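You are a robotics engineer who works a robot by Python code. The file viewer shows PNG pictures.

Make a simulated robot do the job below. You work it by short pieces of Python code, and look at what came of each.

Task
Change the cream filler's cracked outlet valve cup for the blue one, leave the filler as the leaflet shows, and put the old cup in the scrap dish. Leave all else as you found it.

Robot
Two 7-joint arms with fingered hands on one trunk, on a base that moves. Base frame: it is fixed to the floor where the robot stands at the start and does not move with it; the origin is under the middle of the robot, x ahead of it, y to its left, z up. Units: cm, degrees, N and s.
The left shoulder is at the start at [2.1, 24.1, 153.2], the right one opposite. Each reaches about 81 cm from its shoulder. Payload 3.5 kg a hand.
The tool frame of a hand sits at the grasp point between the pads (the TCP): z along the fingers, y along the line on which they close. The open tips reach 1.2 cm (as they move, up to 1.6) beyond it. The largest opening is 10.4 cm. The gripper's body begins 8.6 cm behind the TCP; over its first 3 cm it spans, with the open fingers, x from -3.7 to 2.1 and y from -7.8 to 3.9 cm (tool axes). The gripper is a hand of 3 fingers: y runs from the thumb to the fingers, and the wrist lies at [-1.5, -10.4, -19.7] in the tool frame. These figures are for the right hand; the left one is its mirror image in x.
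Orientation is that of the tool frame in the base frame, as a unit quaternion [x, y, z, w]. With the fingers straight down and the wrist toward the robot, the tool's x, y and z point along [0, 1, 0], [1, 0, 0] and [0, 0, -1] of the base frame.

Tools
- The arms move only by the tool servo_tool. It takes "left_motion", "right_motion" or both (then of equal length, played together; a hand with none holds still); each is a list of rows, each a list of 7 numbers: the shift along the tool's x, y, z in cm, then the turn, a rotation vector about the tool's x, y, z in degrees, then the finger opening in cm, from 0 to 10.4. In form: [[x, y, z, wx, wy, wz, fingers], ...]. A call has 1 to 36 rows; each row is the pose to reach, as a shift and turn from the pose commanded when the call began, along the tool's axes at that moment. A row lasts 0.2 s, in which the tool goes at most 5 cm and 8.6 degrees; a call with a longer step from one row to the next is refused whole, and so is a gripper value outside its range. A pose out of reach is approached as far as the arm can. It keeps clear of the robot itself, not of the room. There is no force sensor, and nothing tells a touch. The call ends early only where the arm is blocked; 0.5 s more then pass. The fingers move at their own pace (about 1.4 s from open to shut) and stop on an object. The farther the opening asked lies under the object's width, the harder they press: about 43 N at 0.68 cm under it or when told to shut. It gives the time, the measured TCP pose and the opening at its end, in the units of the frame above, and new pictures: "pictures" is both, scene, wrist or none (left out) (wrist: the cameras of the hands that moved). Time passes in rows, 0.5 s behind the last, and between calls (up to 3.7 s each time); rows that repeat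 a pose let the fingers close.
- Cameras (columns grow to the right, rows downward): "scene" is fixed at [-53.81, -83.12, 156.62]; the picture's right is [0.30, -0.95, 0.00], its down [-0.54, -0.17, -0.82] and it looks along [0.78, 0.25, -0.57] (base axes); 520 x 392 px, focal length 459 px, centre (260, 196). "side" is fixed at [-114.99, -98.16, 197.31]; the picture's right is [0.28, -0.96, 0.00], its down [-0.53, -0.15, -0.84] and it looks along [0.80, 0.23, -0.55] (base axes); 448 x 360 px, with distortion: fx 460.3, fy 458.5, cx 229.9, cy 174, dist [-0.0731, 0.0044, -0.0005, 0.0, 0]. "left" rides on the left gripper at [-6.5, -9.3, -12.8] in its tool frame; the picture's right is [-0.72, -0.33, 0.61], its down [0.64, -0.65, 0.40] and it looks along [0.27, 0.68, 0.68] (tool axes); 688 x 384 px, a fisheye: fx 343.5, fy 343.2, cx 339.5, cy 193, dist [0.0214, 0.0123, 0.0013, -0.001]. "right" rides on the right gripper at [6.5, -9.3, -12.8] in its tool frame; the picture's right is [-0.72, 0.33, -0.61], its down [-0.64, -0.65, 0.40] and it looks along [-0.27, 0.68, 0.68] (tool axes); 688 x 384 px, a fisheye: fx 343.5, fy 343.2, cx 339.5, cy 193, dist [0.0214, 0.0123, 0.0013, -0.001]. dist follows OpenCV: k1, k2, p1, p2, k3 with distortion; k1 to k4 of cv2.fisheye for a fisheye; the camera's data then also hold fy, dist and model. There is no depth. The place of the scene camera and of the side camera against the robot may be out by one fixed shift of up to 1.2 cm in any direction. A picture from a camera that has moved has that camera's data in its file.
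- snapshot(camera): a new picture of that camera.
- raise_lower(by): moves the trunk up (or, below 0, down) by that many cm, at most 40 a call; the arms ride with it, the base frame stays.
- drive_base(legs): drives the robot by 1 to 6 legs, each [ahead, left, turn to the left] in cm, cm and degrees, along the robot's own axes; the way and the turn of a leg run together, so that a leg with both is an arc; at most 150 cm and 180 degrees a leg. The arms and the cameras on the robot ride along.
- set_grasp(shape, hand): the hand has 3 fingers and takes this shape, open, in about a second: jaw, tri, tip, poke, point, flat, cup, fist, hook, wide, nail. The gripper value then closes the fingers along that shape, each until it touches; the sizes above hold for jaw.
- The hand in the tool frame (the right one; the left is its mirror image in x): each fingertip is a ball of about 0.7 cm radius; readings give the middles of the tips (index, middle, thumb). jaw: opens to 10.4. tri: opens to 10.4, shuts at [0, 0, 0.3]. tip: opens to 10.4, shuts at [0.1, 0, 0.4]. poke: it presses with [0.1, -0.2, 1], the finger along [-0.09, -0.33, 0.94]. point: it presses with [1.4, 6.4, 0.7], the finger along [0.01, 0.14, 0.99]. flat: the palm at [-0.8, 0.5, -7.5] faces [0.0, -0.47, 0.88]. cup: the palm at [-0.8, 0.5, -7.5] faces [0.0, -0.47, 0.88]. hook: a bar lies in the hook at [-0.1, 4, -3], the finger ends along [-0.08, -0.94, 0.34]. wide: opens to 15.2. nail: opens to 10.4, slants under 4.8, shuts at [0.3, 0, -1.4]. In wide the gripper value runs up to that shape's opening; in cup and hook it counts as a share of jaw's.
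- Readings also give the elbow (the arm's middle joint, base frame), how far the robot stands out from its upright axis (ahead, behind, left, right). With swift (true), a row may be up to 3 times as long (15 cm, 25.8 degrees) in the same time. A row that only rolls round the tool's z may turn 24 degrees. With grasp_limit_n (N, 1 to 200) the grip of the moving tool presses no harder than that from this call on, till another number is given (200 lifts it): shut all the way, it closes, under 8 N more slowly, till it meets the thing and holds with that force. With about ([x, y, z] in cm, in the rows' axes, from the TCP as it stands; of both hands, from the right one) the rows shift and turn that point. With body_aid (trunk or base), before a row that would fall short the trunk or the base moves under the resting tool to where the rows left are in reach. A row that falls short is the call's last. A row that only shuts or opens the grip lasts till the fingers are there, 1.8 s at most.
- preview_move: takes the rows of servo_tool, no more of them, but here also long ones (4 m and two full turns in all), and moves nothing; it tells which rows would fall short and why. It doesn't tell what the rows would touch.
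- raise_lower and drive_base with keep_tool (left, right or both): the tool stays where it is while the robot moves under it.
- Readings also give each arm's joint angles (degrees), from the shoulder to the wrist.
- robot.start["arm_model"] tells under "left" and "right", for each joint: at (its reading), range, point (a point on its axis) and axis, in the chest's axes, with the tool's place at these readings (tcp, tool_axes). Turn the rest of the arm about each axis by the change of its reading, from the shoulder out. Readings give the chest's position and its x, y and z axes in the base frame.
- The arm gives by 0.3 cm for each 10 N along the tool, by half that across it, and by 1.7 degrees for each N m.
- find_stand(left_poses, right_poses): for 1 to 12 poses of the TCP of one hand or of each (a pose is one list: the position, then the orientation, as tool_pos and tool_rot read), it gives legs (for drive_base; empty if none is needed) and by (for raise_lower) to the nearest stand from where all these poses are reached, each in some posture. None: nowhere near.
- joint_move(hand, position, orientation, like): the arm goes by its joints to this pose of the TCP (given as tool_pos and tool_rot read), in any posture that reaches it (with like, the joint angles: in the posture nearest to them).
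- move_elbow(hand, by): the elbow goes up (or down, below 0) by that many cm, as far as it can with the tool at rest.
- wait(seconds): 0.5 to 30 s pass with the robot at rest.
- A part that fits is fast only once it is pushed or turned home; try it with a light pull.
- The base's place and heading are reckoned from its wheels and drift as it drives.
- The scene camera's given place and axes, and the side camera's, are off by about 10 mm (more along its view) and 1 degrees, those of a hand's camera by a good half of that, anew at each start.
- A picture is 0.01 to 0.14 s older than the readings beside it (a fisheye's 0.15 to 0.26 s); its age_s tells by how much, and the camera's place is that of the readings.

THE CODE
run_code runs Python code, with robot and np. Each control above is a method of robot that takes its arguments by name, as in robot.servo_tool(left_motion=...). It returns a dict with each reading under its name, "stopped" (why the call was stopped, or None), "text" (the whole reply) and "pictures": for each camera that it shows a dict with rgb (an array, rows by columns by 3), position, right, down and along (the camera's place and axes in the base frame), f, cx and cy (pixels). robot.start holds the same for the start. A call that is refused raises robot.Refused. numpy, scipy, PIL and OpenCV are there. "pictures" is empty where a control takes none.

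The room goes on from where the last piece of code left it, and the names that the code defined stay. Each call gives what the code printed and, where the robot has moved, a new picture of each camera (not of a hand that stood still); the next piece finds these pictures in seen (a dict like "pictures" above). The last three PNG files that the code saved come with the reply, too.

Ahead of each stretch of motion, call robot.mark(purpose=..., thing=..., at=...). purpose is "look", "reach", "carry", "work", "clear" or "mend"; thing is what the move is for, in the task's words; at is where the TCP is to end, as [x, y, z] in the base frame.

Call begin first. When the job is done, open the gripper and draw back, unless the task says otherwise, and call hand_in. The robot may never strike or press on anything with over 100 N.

Request:
begin()

```text
The code runs in /workdir/runs/start0.
time_s: 0.0
left_tool_pos: [28.13, -3.34, 106.62]
left_tool_rot: [0.707, 0.708, 0.0, 0.0]
left_opening: 10.36
left_shape: jaw
left_fingertips: [[-0.57, 5.82, 0.32], [1.06, 5.86, 0.4], [-0.01, -5.93, 0.24]]
left_joint angles: [5.8, 4.1, -65.1, 103.6, -26.6, -86.1, 63.9]
left_elbow: [6.28, 23.16, 123.25]
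right_tool_pos: [31.94, -47.96, 103.55]
right_tool_rot: [0.707, 0.707, 0.0, -0.001]
right_opening: 10.33
right_shape: jaw
right_fingertips: [[0.56, 5.77, 0.3], [-1.1, 5.89, 0.4], [0.03, -5.92, 0.18]]
right_joint angles: [-21.9, 68.4, -18.2, 93.8, 36.2, -18.2, 34.3]
right_elbow: [-0.02, -51.89, 141.37]
trunk travel left (down, up): [-62.6, 12.8]
robot x, y, heading: [-0.22, -0.18, 0.1]
stands out: [39.6, 24.0, 30.6, 58.3]
chest position: [0.24, -0.07, 153.4]
chest axes: [[1.0, 0.0, -0.0035], [0.0, 1.0, 0.0], [0.0035, 0.0, 1.0]]
at 0 s; pictures: scene, right, left, side
```

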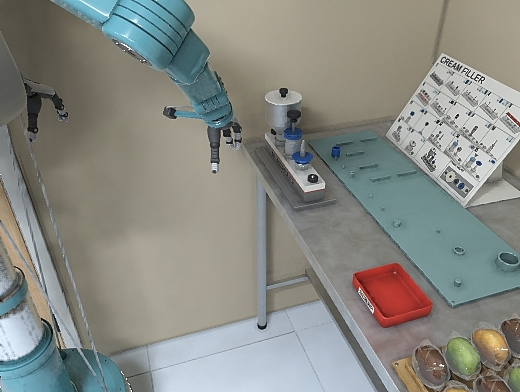

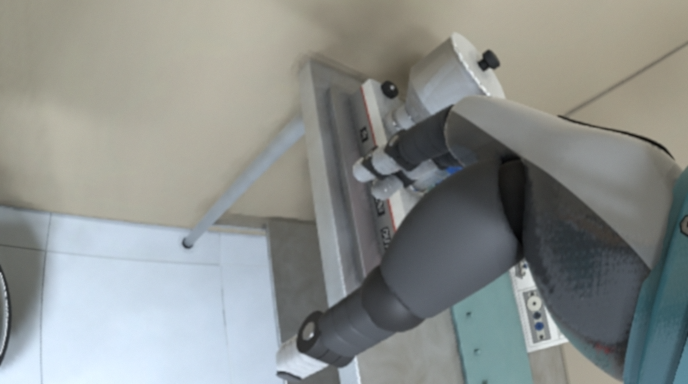

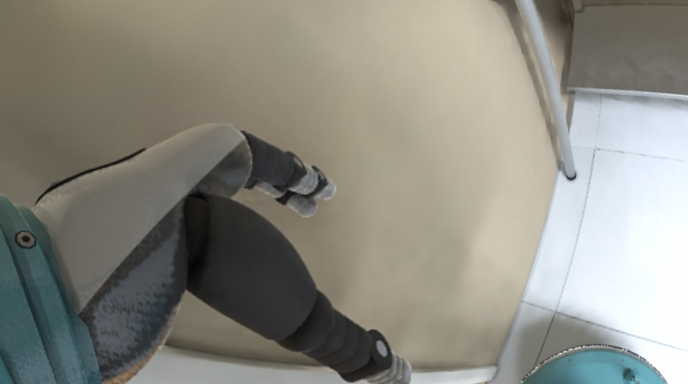

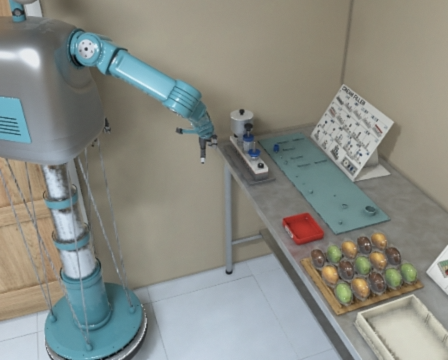

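```python
from PIL import Image
import cv2, json
S=robot.start
print(S.keys())
for k,p in S['pictures'].items():
    print(k,{a:(b if a!='rgb' else b.shape) for a,b in p.items()})
print(S['arm_model'])
def crop(p,box,sc,name):
    im=Image.fromarray(p['rgb'] if isinstance(p,dict) else p).crop(box)
    im=im.resize((int(im.width*sc),int(im.height*sc)),Image.LANCZOS); im.save(name)
crop(S['pictures']['scene'],(380,45,520,215),7,'a.png')
crop(S['pictures']['scene'],(240,75,400,225),7,'b.png')
crop(S['pictures']['scene'],(330,150,520,340),6,'c.png')
```

```text
dict_keys(['stopped', 'text', 'time_s', 'left_tool_pos', 'left_tool_rot', 'left_opening', 'left_shape', 'left_fingertips', 'left_joint angles', 'left_elbow', 'right_tool_pos', 'right_tool_rot', 'right_opening', 'right_shape', 'right_fingertips', 'right_joint angles', 'right_elbow', 'trunk travel left (down, up)', 'robot x, y, heading', 'stands out', 'chest position', 'chest axes', 'pictures', 'arm_model'])
scene {'position': array([-53.81, -83.12, 156.62]), 'right': array([ 0.3027, -0.9531,  0.    ]), 'down': array([-0.5437, -0.1726, -0.8213]), 'along': array([ 0.7828,  0.2486, -0.5704]), 'f': 458.7, 'cx': 260.0, 'cy': 196.0, 'age_s': 0.023, 'rgb': (392, 520, 3)}
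right {'position': array([ 22.81, -41.62, 116.44]), 'right': array([ 0.3271, -0.7187,  0.6136]), 'down': array([-0.6521, -0.6416, -0.4038]), 'along': array([ 0.6839, -0.268 , -0.6786]), 'f': 343.5, 'cx': 339.5, 'cy': 193.0, 'fy': 343.2, 'dist': array([ 0.0214,  0.0123,  0.0013, -0.001 ]), 'model': 'fisheye', 'age_s': 0.192, 'rgb': (384, 688, 3)}
left {'position': array([ 19.02,  -9.74, 119.47]), 'right': array([-0.3268, -0.7188, -0.6136]), 'down': array([-0.6524,  0.6413, -0.4038]), 'along': array([ 0.6838,  0.2684, -0.6786]), 'f': 343.5, 'cx': 339.5, 'cy': 193.0, 'fy': 343.2, 'dist': array([ 0.0214,  0.0123,  0.0013, -0.001 ]), 'model': 'fisheye', 'age_s': 0.229, 'rgb': (384, 688, 3)}
side {'position': array([-114.99,  -98.16,  197.31]), 'right': array([ 0.2791, -0.9603,  0.    ]), 'down': array([-0.5275, -0.1533, -0.8356]), 'along': array([ 0.8024,  0.2332, -0.5494]), 'f': 460.3, 'cx': 229.9, 'cy': 174.0, 'fy': 458.5, 'dist': array([-0.0731,  0.0044, -0.0005,  0.    ,  0.    ]), 'model': 'radial', 'age_s': 0.052, 'rgb': (360, 448, 3)}
{'left': {'at': [5.81, 4.06, -65.08, 103.55, -26.61, -86.14, 63.9], 'range': [[-66.0, 170.0], [-23.0, 147.0], [-147.0, 147.0], [2.0, 144.0], [-164.0, 164.0], [-115.0, 115.0], [-172.0, 172.0]], 'point': [[2.0, 17.35, 0.0], [2.0, 24.05, 0.0], [2.91, 24.69, -8.98], [6.27, 23.59, -29.99], [10.31, 15.19, -30.89], [17.7, -1.77, -26.88], [21.03, -1.77, -31.26]], 'axis': [[0.0, -1.0, 0.0], [0.9949, 0.0, 0.1012], [-0.101, -0.0708, 0.9924], [-0.8992, -0.4203, -0.1215], [-0.3902, 0.896, -0.212], [-0.7153, -0.4399, -0.543], [-0.6047, 0.0002, 0.7964]], 'slides': [False, False, False, False, False, False, False], 'tcp': [28.22, -3.28, -46.56], 'tool_axes': [[0.0001, 1.0, -0.0001], [1.0, -0.0001, 0.0036], [0.0036, -0.0001, -1.0]]}, 'right': {'at': [-21.94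, 68.36, -18.22, 93.81, 36.16, -18.23, 34.32], 'range': [[-66.0, 170.0], [-23.0, 147.0], [-147.0, 147.0], [2.0, 144.0], [-164.0, 164.0], [-115.0, 115.0], [-172.0, 172.0]], 'point': [[2.0, -17.35, 0.0], [2.0, -24.05, 0.0], [0.75, -32.46, -3.1], [0.06, -51.76, -12.11], [6.77, -52.82, -18.56], [21.53, -49.47, -29.92], [24.86, -49.47, -34.31]], 'axis': [[0.0, -1.0, 0.0], [-0.9276, 0.0, 0.3736], [-0.1378, -0.9295, -0.3421], [0.6199, -0.3503, 0.7022], [0.78, 0.1769, -0.6003], [0.4497, -0.8255, 0.341], [0.6046, 0.0003, -0.7965]], 'slides': [False, False, False, False, False, False, False], 'tcp': [32.04, -47.96, -49.61], 'tool_axes': [[-0.0007, 1.0, -0.0001], [1.0, 0.0007, 0.0035], [0.0035, -0.0001, -1.0]]}}
at 0 s; pictures: a.png, b.png, c.png
```

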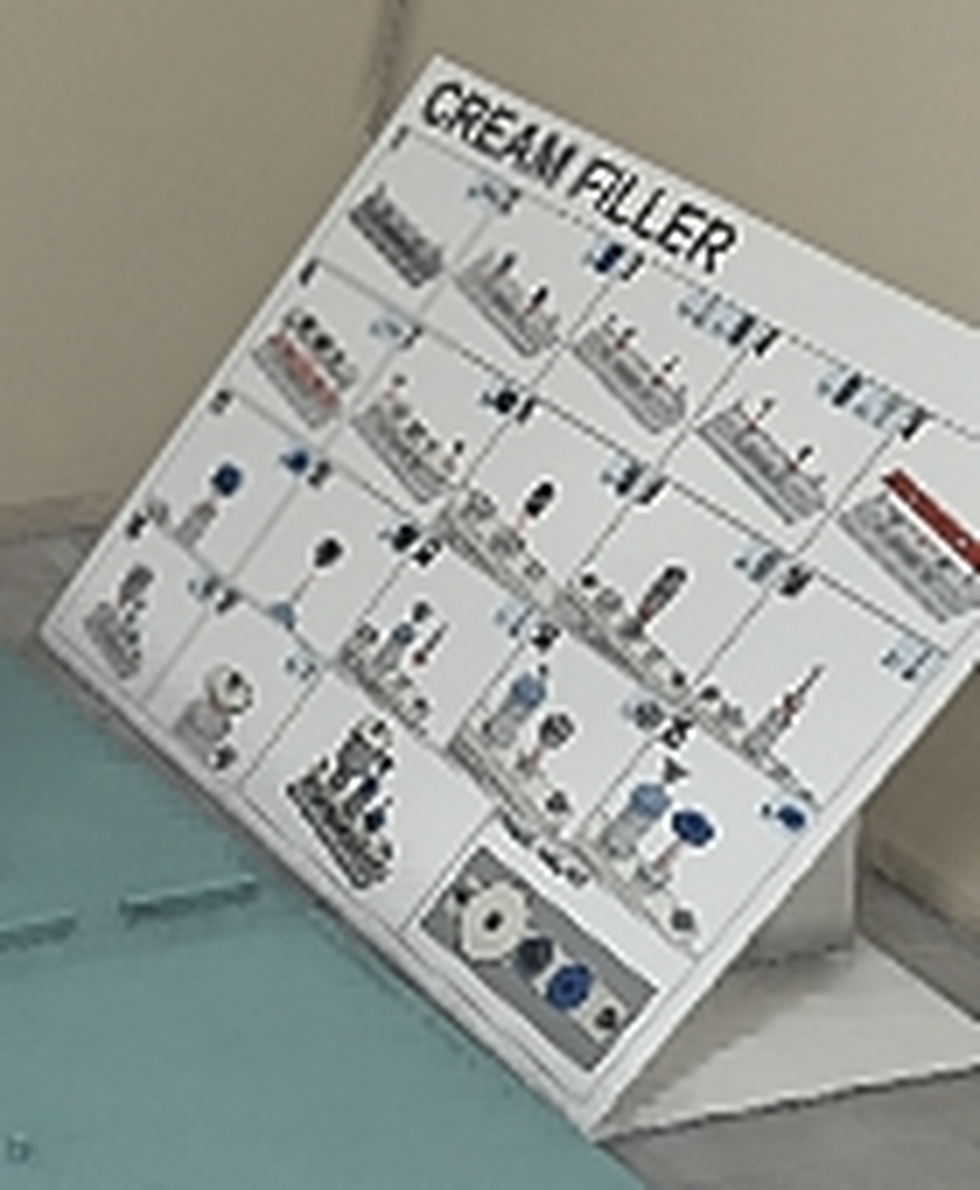

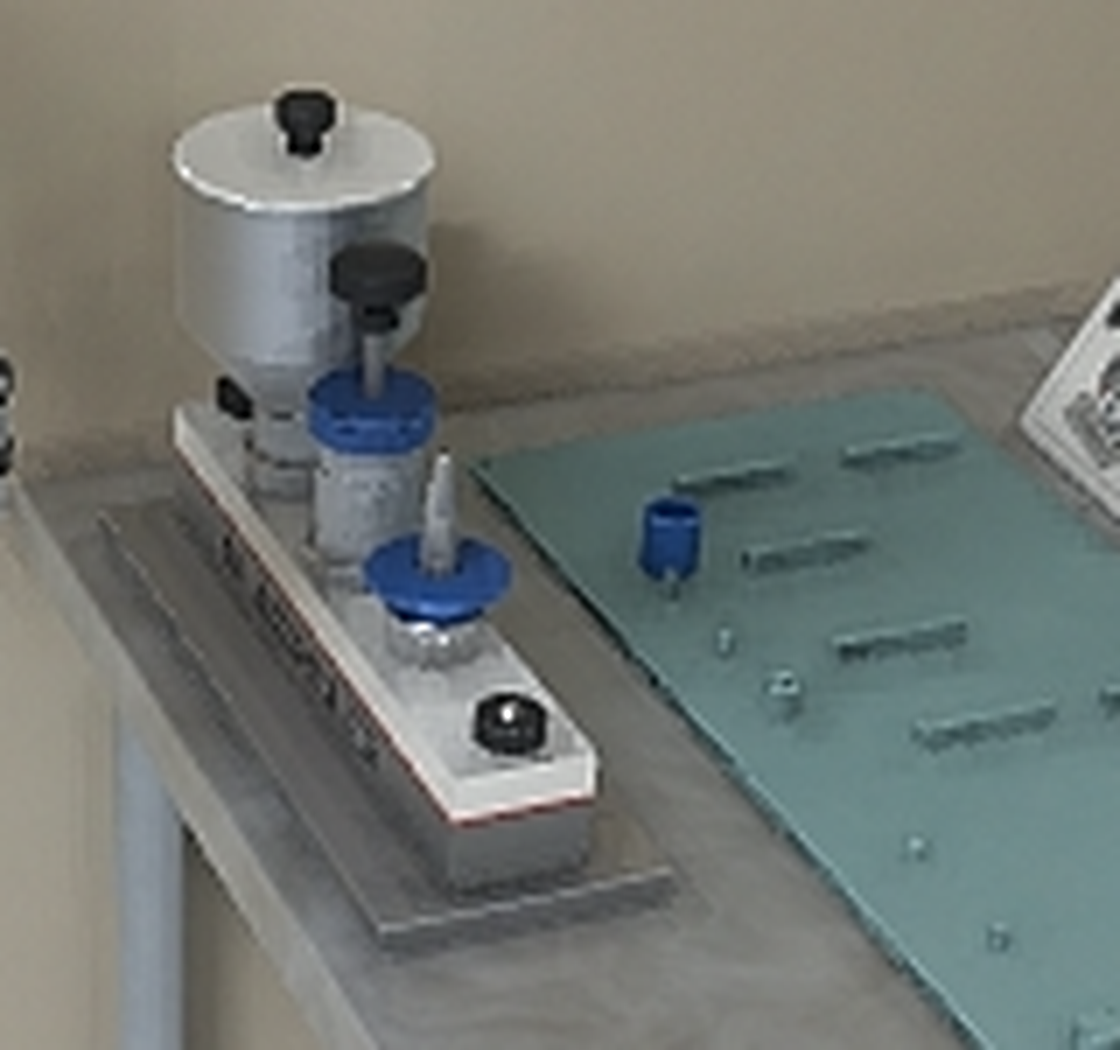

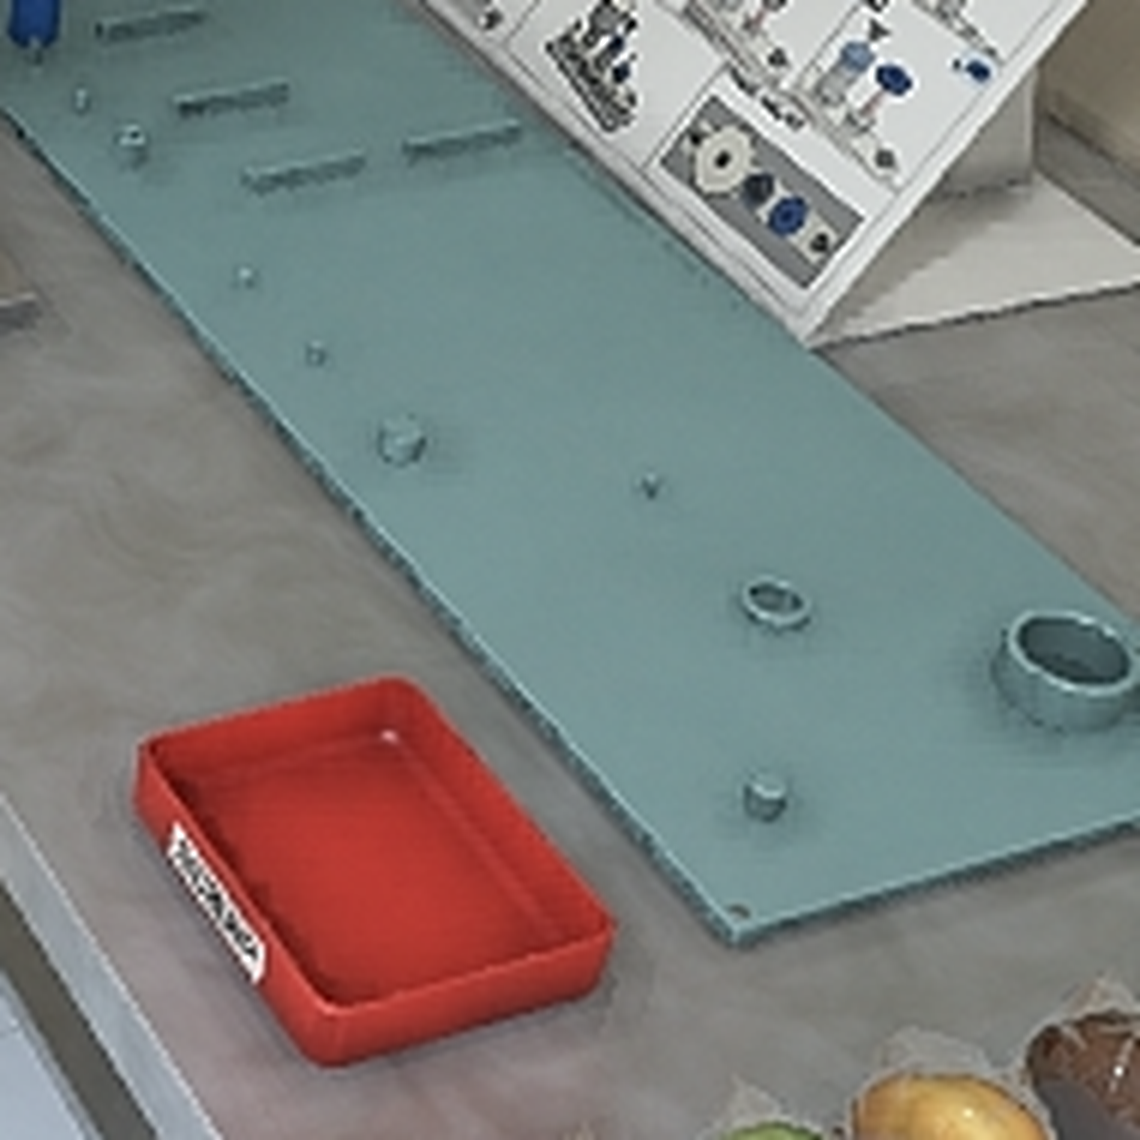

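```python
from scipy.spatial.transform import Rotation as Rot
def snap(cam,n=1):
    ps=[robot.snapshot(camera=cam)['pictures'][cam] for i in range(n)]
    p=dict(ps[-1]); p['rgb']=np.clip(np.mean([q['rgb'].astype(float) for q in ps],0)+.5,0,255).astype(np.uint8)
    return p
def camR(p): return np.array([p['right'],p['down'],p['along']],float).T
def Kof(p): return np.array([[p['f'],0,p['cx']],[0,p.get('fy',p['f']),p['cy']],[0,0,1.]])
def ray(p,uv):
    uv=np.array(uv,float).reshape(-1,1,2); K=Kof(p); m=p.get('model')
    if m=='fisheye': n=cv2.fisheye.undistortPoints(uv,K,np.array(p['dist'],float))
    elif m=='radial': n=cv2.undistortPoints(uv,K,np.array(p['dist'],float))
    else: n=cv2.undistortPoints(uv,K,None)
    d=np.c_[n.reshape(-1,2),np.ones(len(uv))]@camR(p).T
    d/=np.linalg.norm(d,axis=1)[:,None]
    return d[0] if len(d)==1 else d
def proj(p,X):
    X=np.array(X,float).reshape(-1,3); c=(X-np.array(p['position']))@camR(p); m=p.get('model'); K=Kof(p)
    if m=='fisheye':
        r=np.hypot(c[:,0],c[:,1]); th=np.arctan2(r,c[:,2]); k=p['dist']
        td=th*(1+k[0]*th**2+k[1]*th**4+k[2]*th**6+k[3]*th**8); s=td/np.maximum(r,1e-9)
        uv=np.c_[K[0,0]*c[:,0]*s+K[0,2],K[1,1]*c[:,1]*s+K[1,2]]
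    else:
        uv=cv2.projectPoints(c,np.zeros(3),np.zeros(3),K,np.array(p['dist'],float) if m=='radial' else None)[0].reshape(-1,2)
    return uv[0] if len(uv)==1 else uv
def tri(obs):
    A=np.zeros((3,3));b=np.zeros(3)
    for p,uv in obs:
        d=ray(p,uv);M=np.eye(3)-np.outer(d,d);A+=M;b+=M@np.array(p['position'])
    X=np.linalg.solve(A,b)
    return X.round(2),[np.round(proj(p,X)-uv,1) for p,uv in obs]
def onz(p,uv,z):
    d=ray(p,uv);o=np.array(p['position']);return (o+d*(z-o[2])/d[2]).round(2)
sc0=snap('scene',12); sd0=snap('side',12); r0=snap('right',6)
crop(sd0,(200,70,400,270),5,'a.png')
crop(sc0,(240,75,400,225),7,'b.png')
crop(r0,(280,20,600,384),3,'c.png')
```

```text
at 0 s; pictures: a.png, b.png, c.png
```

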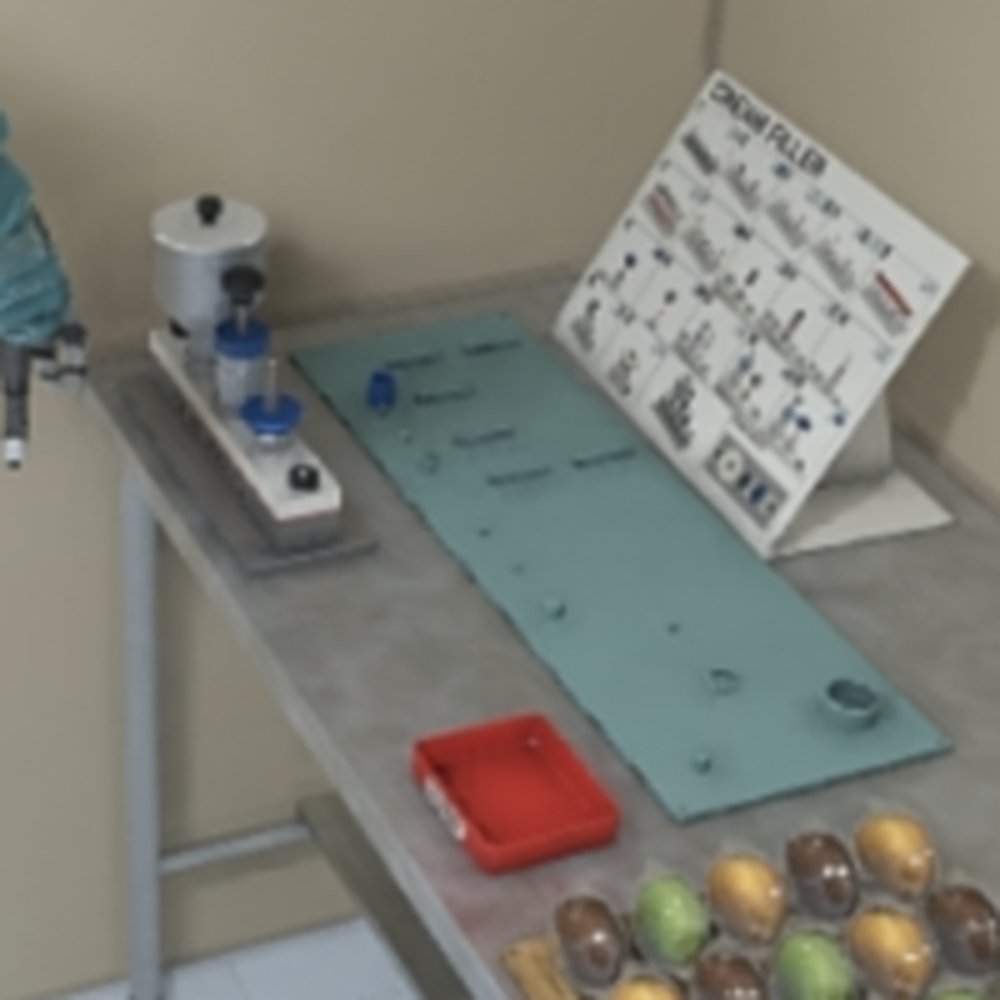

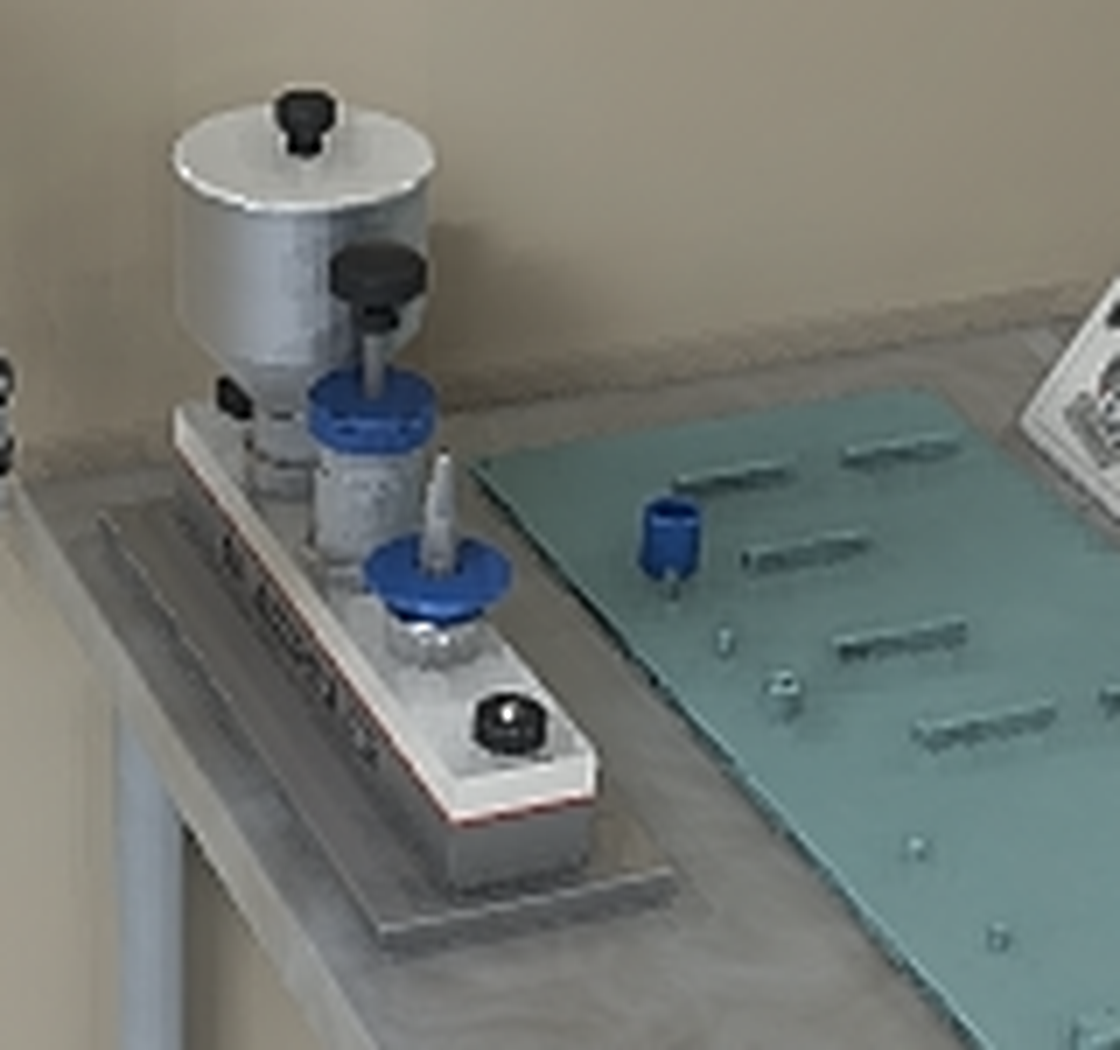

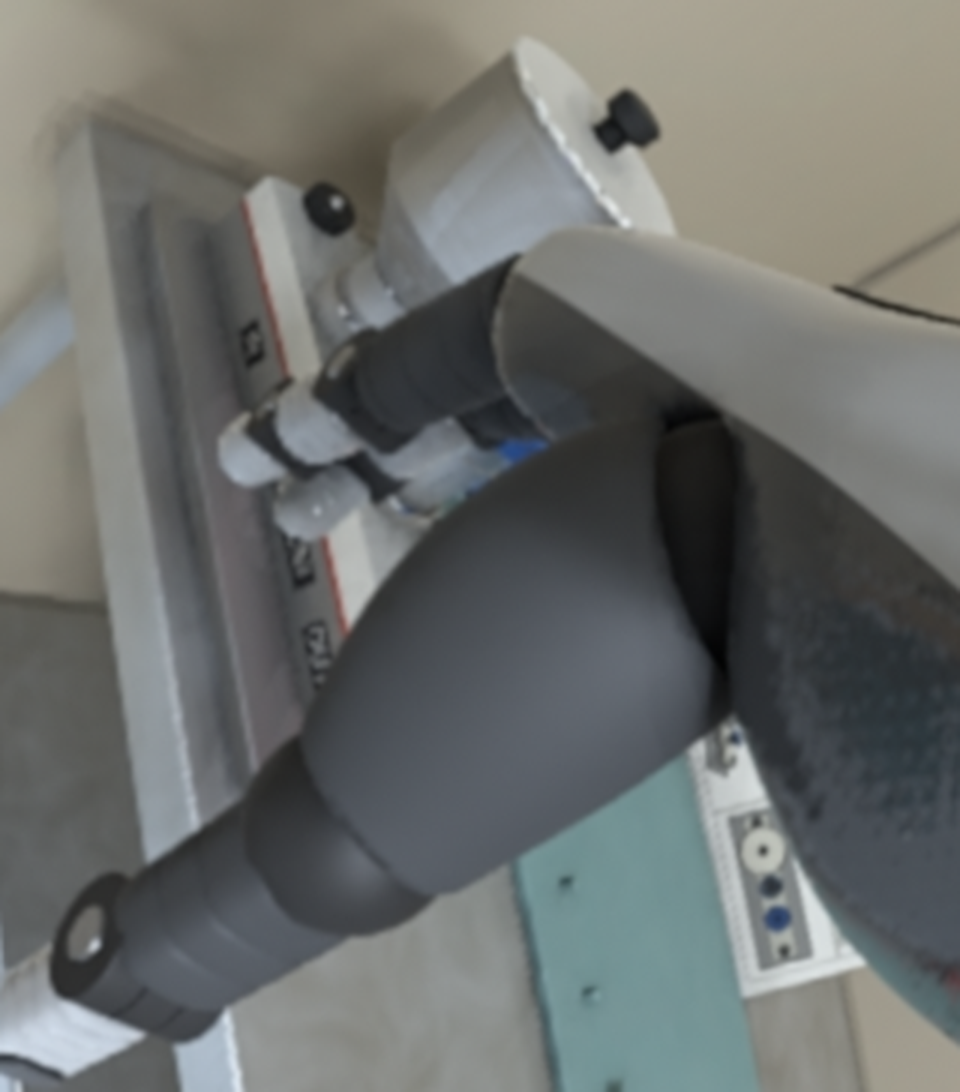

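```python
def P(box0,sc,xy): return np.array([box0[0]+xy[0]/sc-.5,box0[1]+xy[1]/sc-.5])
A=lambda *xy:P((240,75),7,xy); B=lambda *xy:P((200,70),5,xy); C=lambda *xy:P((280,20),3,xy)
A2=lambda *xy:P((380,45),7,xy); A3=lambda *xy:P((330,150),6,xy)
print('hopper knob',tri([(sc0,A(305,103)),(sd0,B(209,203)),(r0,C(640,115))]))
print('hopper knob',tri([(sc0,A(305,103)),(r0,C(640,115))]))
print('far nut',tri([(sc0,A(238,390)),(sd0,B(180,322)),(r0,C(335,205))]))
print('plate corner',tri([(sc0,A(178,412)),(sd0,B(152,335)),(r0,C(266,180))]))
print('table corner',tri([(sc0,A(18,480)),(sd0,B(85,368)),(r0,C(92,120))]))
print('leaflet BR',tri([(sc0,A2(592,1135)),(sd0,B(770,555)),(r0,C(745,995))]))
print('peg',tri([(sc0,A(916,845)),(sd0,B(485,531)),(r0,C(567,882))]))
print('peg2',tri([(sc0,A(1000,938)),(sd0,B(519,567)),(r0,C(590,993))]))
print('leaflet TL',tri([(sc0,A2(435,55)),(sd0,B(718,70))]))
print('leaflet BL',tri([(sc0,A2(40,632)),(sd0,B(555,330))]))
print('near nut',tri([(sc0,A(510,712)),(sd0,B(304,472))]))
print('nozzle',tri([(sc0,A(443,455)),(sd0,B(272,360))]))
print('piston knob',tri([(sc0,A(378,262)),(sd0,B(242,277))]))
print('blue cup',tri([(sc0,A(672,510)),(sd0,B(383,375))]))
print('mat corner',tri([(sc0,A3(737,940)),(sd0,B(682,822))]))
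```

```text
hopper knob (array([ 60.68, -52.86, 110.29]), [array([-1.5, -2.4]), array([1.4, 2.1]), array([ 0.4, -2.8])])
hopper knob (array([ 60.74, -53.21, 109.85]), [array([-0.2, -0.8]), array([-0.9,  1.7])])
far nut (array([ 64.23, -49.32,  96.26]), [array([-1.6, -3.5]), array([1.2, 1.9]), array([-1.3,  0.7])])
plate corner (array([ 64.81, -46.5 ,  94.35]), [array([-1.6, -3. ]), array([1.2, 1.5]), array([-1.5,  0.8])])
table corner (array([ 67.58, -38.61,  88.33]), [array([-0. , -2.7]), array([0.4, 1. ]), array([-2.5,  1.5])])
leaflet BR (array([  53.53, -103.96,   87.75]), [array([-0.8, -3.7]), array([0.5, 1.8]), array([-0.5,  0.7])])
peg (array([ 49.88, -80.28,  88.46]), [array([-1.4, -2.6]), array([1. , 1.2]), array([-0.8,  0.9])])
peg2 (array([ 45.21, -83.88,  88.34]), [array([-1.3, -3.1]), array([0.9, 1.5]), array([-0.7,  0.9])])
leaflet TL (array([ 98.68, -93.12, 112.75]), [array([-1.6, -2.3]), array([1.1, 1.5])])
leaflet BL (array([ 88.22, -80.97,  87.73]), [array([-0.8, -2.6]), array([0.6, 1.7])])
near nut (array([ 14.27, -71.23, 114.08]), [array([ 0.5, -3.7]), array([-0.2,  2. ])])
nozzle (array([ 67.75, -57.37,  92.06]), [array([-2.2, -1.6]), array([1.4, 1. ])])
piston knob (array([ 73.9 , -52.75,  97.4 ]), [array([-2. , -0.5]), array([1.3, 0.3])])
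blue cup (array([ 67.36, -67.68,  91.8 ]), [array([-1.2, -3.1]), array([0.8, 2. ])])
mat corner (array([ 12.21, -99.52,  91.9 ]), [array([ 0.9, -1.1]), array([-0.5,  0.6])])
at 0 s; pictures: none, as the robot has not moved
```

```python
l0=snap('left',4)
for uv in [(523,300),(548,220),(500,365)]: print('wall-floor L',onz(l0,uv,0))
for uv in [(0,207),(100,219),(180,228)]: print('wall-floor R',onz(r0,uv,0))
for uv in [(110,355),(200,336),(255,318)]: print('wall-floor sc',onz(sc0,uv,0))
print('leg',onz(l0,(570,176),0),onz(r0,(187,245),0),onz(sc0,(262,326),0))
for n,uv in [('edge',A(18,480)),('edge',A(375,1045)),('edge',A3(210,1135)),('edge',(398,388)),('mat FL',A(468,462)),('mat BL',A(915,388)),('mat FR',A3(737,940)),('leaf BL',A2(40,632)),('leaf BR',A2(592,1135)),('foot FL',A(100,522)),('foot FR',A(382,945)),('foot BR',A(675,882))]:
    print(n,onz(sc0,uv,88))
Image.fromarray(sd0['rgb']).resize((1344,1080),Image.LANCZOS).save('a.png')
Image.fromarray(sc0['rgb']).resize((1300,980),Image.LANCZOS).save('b.png')
```

```text
wall-floor L [44.47 -3.81  0.  ]
wall-floor L [ 61.17 -27.47   0.  ]
wall-floor L [30.61 14.25  0.  ]
wall-floor R [36.   11.49  0.  ]
wall-floor R [ 56.76 -16.16   0.  ]
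wall-floor R [ 73.58 -39.28   0.  ]
wall-floor sc [36.92  8.54  0.  ]
wall-floor sc [ 56.3  -21.97   0.  ]
wall-floor sc [ 72.24 -40.81   0.  ]
leg [ 68.06 -44.54   0.  ] [ 70.18 -44.96   0.  ] [ 69.05 -44.99   0.  ]
edge [ 66.47 -39.01  88.  ]
edge [ 31.58 -64.37  88.  ]
edge [  2.91 -84.97  88.  ]
edge [ -5.3  -91.41  88.  ]
mat FL [ 74.27 -57.89  88.  ]
mat BL [ 87.93 -76.37  88.  ]
mat FR [  15.84 -100.33   88.  ]
leaf BL [ 85.87 -81.41  88.  ]
leaf BR [  51.53 -104.01   88.  ]
foot FL [ 63.9  -43.73  88.  ]
foot FR [ 37.28 -63.19  88.  ]
foot BR [ 44.36 -72.55  88.  ]
at 0 s; pictures: a.png, b.png
```

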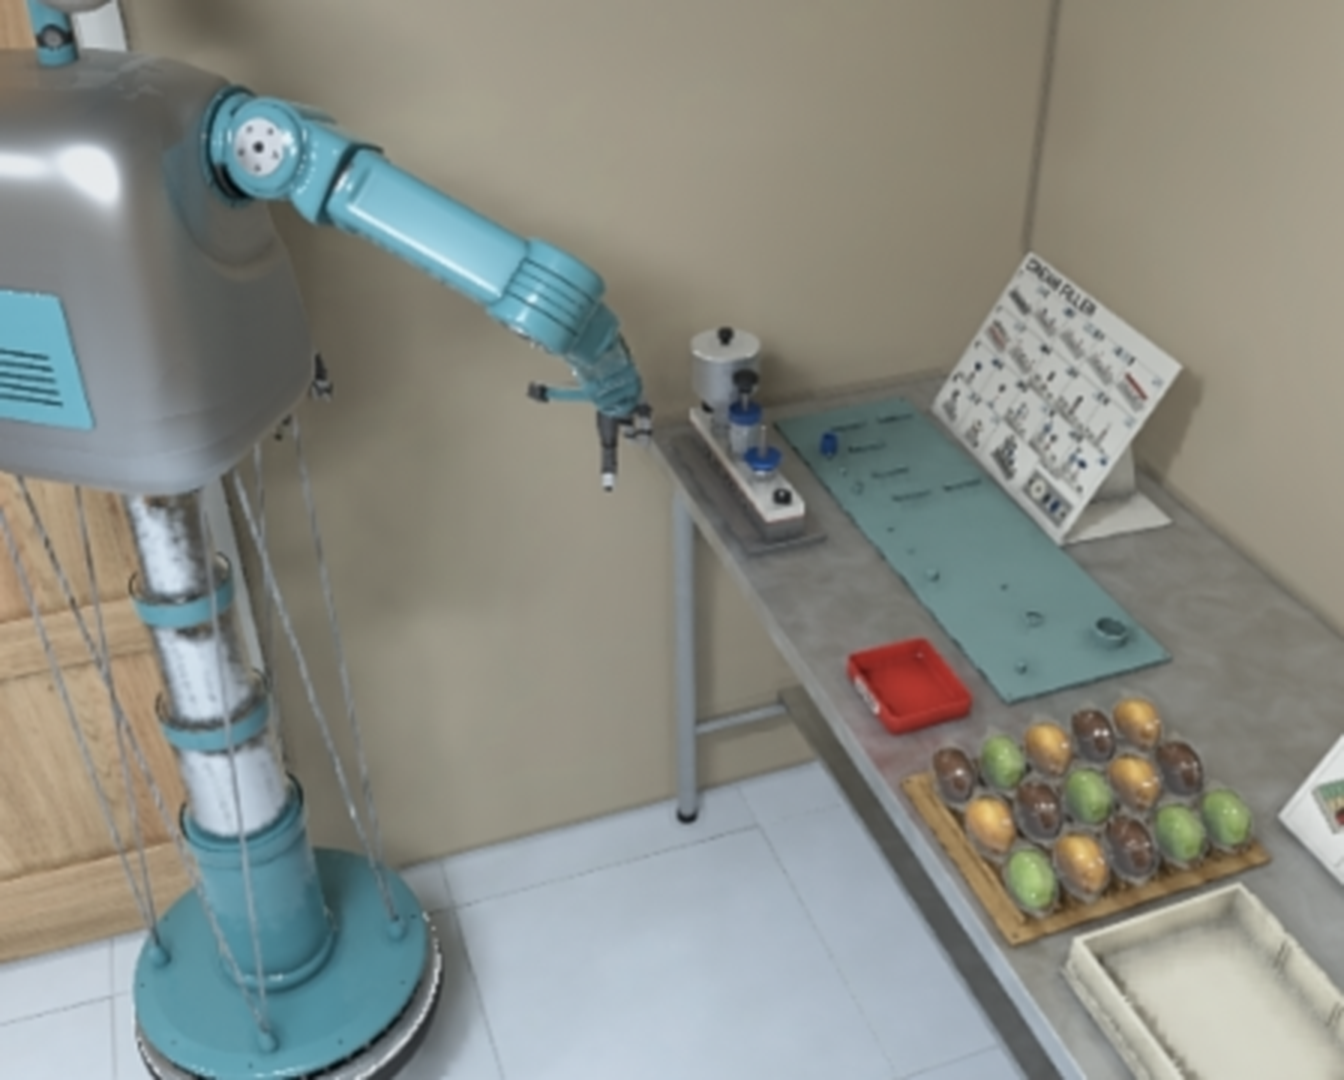

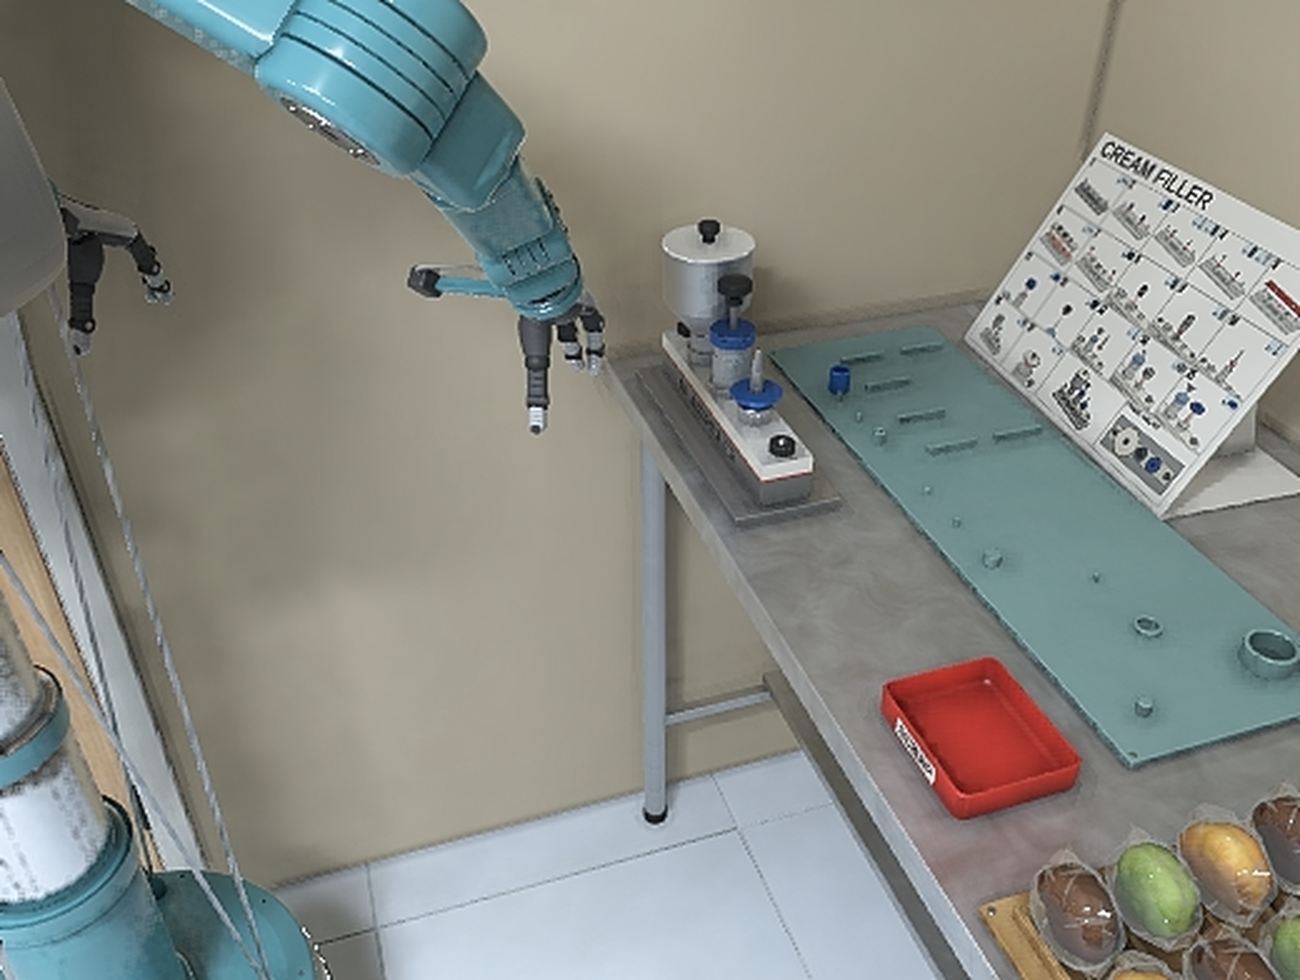

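```python
from scipy.optimize import least_squares
AM=S['arm_model']
def fk(hand,q,full=False):
    m=AM[hand]; R=np.eye(3); t=np.zeros(3); pts=[]
    for i in range(7):
        a=np.array(m['axis'][i]);a=a/np.linalg.norm(a);p=np.array(m['point'][i]); pts.append(R@p+t)
        Ri=Rot.from_rotvec(a*np.radians(q[i]-m['at'][i])).as_matrix()
        t=t+R@(p-Ri@p); R=R@Ri
    Rt=R@np.array(m['tool_axes']).T; p=R@np.array(m['tcp'])+t
    return (p,Rt,np.array(pts)) if full else (p,Rt)
def ik(hand,p,R,q0,w=0.003):
    rg=np.array(AM[hand]['range']); q0=np.clip(np.array(q0,float),rg[:,0]+3.1,rg[:,1]-3.1)
    f=lambda q:(lambda a:np.r_[a[0]-p,30*Rot.from_matrix(a[1].T@R).as_rotvec(),w*(q-q0)])(fk(hand,q))
    s=least_squares(f,q0,bounds=(rg[:,0]+3,rg[:,1]-3)); return s.x,np.linalg.norm(s.fun[:6])
TH=-53.8
def Rz(a): return Rot.from_euler('z',a,degrees=True).as_matrix()
RT=Rz(TH)
T2B=lambda p:RT@np.array(p,float); B2T=lambda p:(np.array(p,float)@RT).round(2)
RD=np.array([[0,1,0],[1,0,0],[0,0,-1.]]).T
def Rtool(yaw,pitch=0,roll=0):  # table frame; yaw: heading of tool y (left +); pitch: fingers swing forward; roll about tool y
    return Rz(yaw)@RD@Rot.from_euler('x',-pitch,degrees=True).as_matrix()@Rot.from_euler('y',roll,degrees=True).as_matrix()
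for n,uv,z in [('bluecup peg',A(673,592),88.4),('peg',A(725,648),88.4),('peg',A(785,705),88.4),('rib',A(735,482),88.6),('rib',A(900,455),88.6),('rib',A(808,555),88.6),('rib',A(903,642),88.6),('rib',A(985,728),88.6),('rib',A3(463,142),88.6),('peg',A(916,850),88.4),('peg',A(1000,942),88.4),('big',A3(402,452),88.4),('peg',A3(651,490),88.4),('ring',A3(776,610),88.4),('ringbig',A3(1066,695),88.4),('peg',A3(765,808),88.4),('dish',A3(375,850),91),('near nut',A(510,715),96.5)]:
    print(n,B2T(onz(sc0,uv,z)))
for q in [[0,3,0,20,0,0,0],[-10,3,0,30,0,0,0],[-20,3,0,40,0,0,0],[-15,2,0,30,0,0,90],[-15,2,0,30,0,0,-90]]:
    a=fk('left',q,True); print(q,a[0].round(1),a[1].round(2).T.tolist(),a[2][3].round(1),a[2][5].round(1))
def test(cx,cy,hd,zs,pts):
    Rc=Rz(hd); c=np.array([cx,cy,zs])
    for n,p,yaws in pts:
        out=[]
        for y in yaws:
            q,e=ik('right',Rc.T@(np.array(p)-c),Rc.T@Rtool(y),[20,40,20,80,0,0,0]); 
            out.append(f'{y}:{"ok" if e<.1 else round(e,1)}/e{q[3]:.0f}')
        print(n,*out)
pts=[('farnut',(78.7,22.7,96),[-30,0,30,60,90,120]),('nearnut',(78.7,-4,96),[-60,-30,0,30,60,90,120]),('hopper',(78.7,17.6,110),[0,45]),('ring',(108,-40,105),[-20,0]),('rib',(101,9,95),[0,30]),('blue',(95,15,91),[0,30]),('dish',(80,-38,93),[-30,0])]
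for st in [(42,-2,10,133),(43,-1,20,133)]:
    print(st);test(*st,pts)
```

```text
bluecup peg [93.82 11.58 88.4 ]
peg [93.81  6.8  88.4 ]
peg [94.07  2.08 88.4 ]
rib [100.61  19.18  88.6 ]
rib [108.85  19.11  88.6 ]
rib [100.54  12.28  88.6 ]
rib [100.77   4.6   88.6 ]
rib [100.54  -2.22  88.6 ]
rib [109.01  -2.14  88.6 ]
peg [93.89 -8.54 88.4 ]
peg [ 93.81 -14.61  88.4 ]
big [ 93.68 -21.26  88.4 ]
peg [101.61 -26.44  88.4 ]
ring [101.63 -33.86  88.4 ]
ringbig [108.47 -40.94  88.4 ]
peg [ 94.67 -42.14  88.4 ]
dish [ 79.3  -41.62  91.  ]
near nut [77.67 -6.67 96.5 ]
[0, 3, 0, 20, 0, 0, 0] [ 15.9  26.7 -79.2] [[-0.0, 1.0, 0.05], [0.96, 0.02, -0.29], [-0.29, 0.05, -0.96]] [  4.9  25.6 -30.1] [ 11.7  27.  -57.2]
[-10, 3, 0, 30, 0, 0, 0] [ 10.6  26.6 -79.2] [[0.01, 1.0, 0.05], [0.96, 0.01, -0.29], [-0.29, 0.05, -0.95]] [ -0.4  25.6 -30.2] [  6.4  27.  -57.3]
[-20, 3, 0, 40, 0, 0, 0] [  5.4  26.3 -78.4] [[0.02, 1.0, 0.05], [0.96, -0.0, -0.29], [-0.29, 0.05, -0.96]] [ -5.6  25.6 -29.3] [  1.2  26.8 -56.4]
[-15, 2, 0, 30, 0, 0, 90] [  8.5  23.1 -78.5] [[-0.97, 0.02, -0.26], [0.16, 0.82, -0.55], [0.2, -0.58, -0.79]] [ -3.   25.1 -29.9] [  1.4  26.  -57.5]
[-15, 2, 0, 30, 0, 0, -90] [  5.7  30.2 -79. ] [[0.97, -0.02, 0.26], [0.15, -0.78, -0.61], [0.21, 0.63, -0.75]] [ -3.   25.1 -29.9] [  1.4  26.  -57.5]
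(42, -2, 10, 133)
farnut -30:5.8/e65 0:1.5/e65 30:ok/e73 60:ok/e74 90:ok/e64 120:ok/e36
nearnut -60:1.4/e101 -30:ok/e113 0:ok/e122 30:ok/e125 60:ok/e121 90:ok/e110 120:ok/e97
hopper 0:ok/e87 45:ok/e98
ring -20:ok/e66 0:ok/e62
rib 0:ok/e39 30:ok/e46
blue 0:0.1/e29 30:ok/e44
dish -30:ok/e127 0:ok/e123
(43, -1, 20, 133)
farnut -30:1.2/e59 0:ok/e74 30:ok/e87 60:ok/e89 90:ok/e82 120:ok/e64
nearnut -60:0.9/e112 -30:ok/e123 0:ok/e132 30:ok/e135 60:ok/e131 90:ok/e122 120:ok/e110
hopper 0:ok/e99 45:ok/e111
ring -20:ok/e81 0:ok/e77
rib 0:ok/e67 30:ok/e71
blue 0:ok/e60 30:ok/e69
dish -30:ok/e132 0:ok/e127
at 0 s; pictures: none, as the robot has not moved
```

```python
def onplane(p,uv,n,d0):
    d=ray(p,uv);o=np.array(p['position']);return o+d*(d0-o@n)/(d@n)
BL=onz(sc0,A2(40,632),88.2);BR=onz(sc0,A2(592,1135),88.2);e=(BL-BR)/np.linalg.norm(BL-BR)
TL=onplane(sc0,A2(435,55),e,BL@e);print(B2T(BL),B2T(BR),B2T(TL),np.linalg.norm(BL-BR),np.linalg.norm(TL-BL))
LBL,LBR,LTL=B2T(BL),B2T(BR),B2T(TL)
# camera in the tool frame
Rt0=Rot.from_quat(S['right_tool_rot']).as_matrix(); p0=np.array(S['right_tool_pos'])
CR=Rt0.T@camR(r0); CP=Rt0.T@(r0['position']-p0); print(CR.T.round(3),CP)
def vcam(p,R):
    c={k:r0[k] for k in ('f','fy','cx','cy','dist','model')}; M=R@CR
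    c.update(position=np.array(p)+R@CP,right=M[:,0],down=M[:,1],along=M[:,2]); return c
mask=np.zeros((384,688),np.uint8)
cv2.fillPoly(mask,[np.array([(350,165),(385,135),(450,102),(480,94),(570,114),(688,135),(688,384),(615,384),(540,300),(520,265),(455,305),(355,365),(275,384),(275,345),(360,285),(385,255),(405,210),(370,200)])],1)
def show(p,R,items,name):
    im=np.full((384,688,3),220,np.uint8); im[mask>0]=90; c=vcam(p,R)
    for X,col in items:
        for u in proj(c,X).reshape(-1,2): cv2.circle(im,(int(u[0]),int(u[1])),2,col,-1)
    Image.fromarray(im).save(name)
G=np.array([LBL+a*(LBR-LBL)+b*(LTL-LBL) for a in np.linspace(0,1,11) for b in np.linspace(0,.9,9)])
nrm=np.cross(LBR-LBL,LTL-LBL);nrm/=np.linalg.norm(nrm);print(nrm)
dist=cv2.distanceTransform((np.pad(1-mask,1)).astype(np.uint8),cv2.DIST_L2,5)[1:-1,1:-1]
best=[]
rng=np.random.default_rng(0);cen=G.mean(0)
for D in (24,28,32):
  best=[]
  for i in range(15000):
    y,pi,ro=rng.uniform(-70,50),rng.uniform(0,70),rng.uniform(-60,60); R=Rtool(y,pi,ro)
    cp=cen+nrm*D+np.array([0,rng.uniform(-5,5),rng.uniform(-4,6)]); p=cp-R@CP
    uv=proj(vcam(p,R),G).round().astype(int); ok=(uv[:,0]>=0)&(uv[:,0]<688)&(uv[:,1]>=0)&(uv[:,1]<384)
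    s=(dist[uv[ok,1],uv[ok,0]]>4).sum(); best.append((s,round(y),round(pi),round(ro),p.round(1)))
  best.sort(key=lambda b:-b[0]); print(D,best[:5])
```

```text
[116.18  20.88  88.2 ] [114.13 -20.06  88.2 ] [130.47  20.16 113.67] 40.98754078985466 29.21300433568064
[[-0.718  0.326 -0.615]
 [-0.642 -0.652  0.404]
 [-0.269  0.685  0.677]] [  6.35821647  -9.14821647 -12.86809305]
[-0.87075867  0.04360174  0.48977364]
24 [(np.int64(79), -24, 16, 42, array([113.8,  -4.7,  99.8])), (np.int64(79), -24, 15, 43, array([113.8,  -5. ,  99.3])), (np.int64(78), -26, 17, 38, array([113.5,  -3.4, 100.1])), (np.int64(76), -29, 17, 37, array([113.2,  -0.9, 100.2])), (np.int64(76), -51, 6, 36, array([109.1,  -3.2, 103. ]))]
28 [(np.int64(87), -31, 10, 31, array([107.7,  -7.1, 105.6])), (np.int64(84), -41, 5, 34, array([106.1,   0. , 105.1])), (np.int64(83), -47, 5, 40, array([ 1.068e+02, -1.000e-01,  1.048e+02])), (np.int64(83), -33, 7, 31, array([106.9,  -8.3, 104.4])), (np.int64(83), -41, 14, 29, array([107. ,  -1.7, 104.6]))]
32 [(np.int64(94), -36, 10, 27, array([103.2,  -5.6, 107.2])), (np.int64(93), -44, 2, 36, array([102.4,  -6.3, 107. ])), (np.int64(92), -55, 5, 37, array([101.8,  -0.9, 107.4])), (np.int64(92), -33, 11, 20, array([102.7,  -4.7, 108.3])), (np.int64(91), -45, 6, 38, array([103.2,  -7.1, 108.2]))]
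at 0 s; pictures: none, as the robot has not moved
```

```python
LAST=dict(S)
def upd(r):
    LAST.update({k:v for k,v in r.items() if k not in('pictures',)}); 
    if r.get('stopped'): print('STOPPED',r['stopped'])
    return r
def meas(h='right'): return np.array(LAST[h+'_tool_pos'])@RT, RT.T@Rot.from_quat(LAST[h+'_tool_rot']).as_matrix()
def leg(Xt,Yt,hd):
    x,y,h=LAST['robot x, y, heading']; d=Rz(h).T@(T2B([Xt,Yt,0])-[x,y,0]); a=np.radians(TH+hd-h)
    if abs(a)>1e-3:
        V=np.array([[np.sin(a),-(1-np.cos(a))],[1-np.cos(a),np.sin(a)]])/a; d=np.linalg.solve(V,d[:2])
    return [float(d[0]),float(d[1]),float(np.degrees(a))]
l=leg(28,-7,18);print(l)
robot.mark(purpose='reach',thing='cream filler',at=list(map(float,T2B([73,-43,103.5]))))
r=upd(robot.drive_base(legs=[l]));print(r['text'])
x,y,h=LAST['robot x, y, heading'];print(B2T([x,y,0]),h-TH)
```

```text
[19.021137277059566, -22.227976074427442, -35.9]
time_s: 2.5
left_tool_pos: [32.01, -45.83, 106.6]
left_tool_rot: [0.887, 0.462, 0.0, 0.0]
left_opening: 10.36
left_shape: jaw
left_fingertips: [[-0.57, 5.82, 0.32], [1.06, 5.86, 0.4], [-0.01, -5.93, 0.24]]
left_joint angles: [5.8, 4.1, -65.1, 103.6, -26.6, -86.1, 63.9]
left_elbow: [29.54, -10.98, 123.09]
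right_tool_pos: [9.58, -84.64, 103.5]
right_tool_rot: [0.886, 0.463, 0.0, 0.0]
right_opening: 10.33
right_shape: jaw
right_fingertips: [[0.56, 5.77, 0.3], [-1.1, 5.89, 0.4], [0.03, -5.92, 0.18]]
right_joint angles: [-21.9, 68.4, -18.2, 93.8, 36.2, -18.2, 34.3]
right_elbow: [-18.81, -69.49, 140.98]
trunk travel left (down, up): [-62.6, 12.8]
robot x, y, heading: [10.92, -26.94, -35.3]
stands out: [39.6, 24.0, 30.5, 58.4]
chest position: [10.81, -27.01, 153.31]
chest axes: [[0.8197, -0.5728, -0.0038], [0.5728, 0.8197, 0.0006], [0.0028, -0.0027, 1.0]]
[28.19 -7.1   0.  ] 18.5
at 2 s; pictures: scene, right, left, side
```

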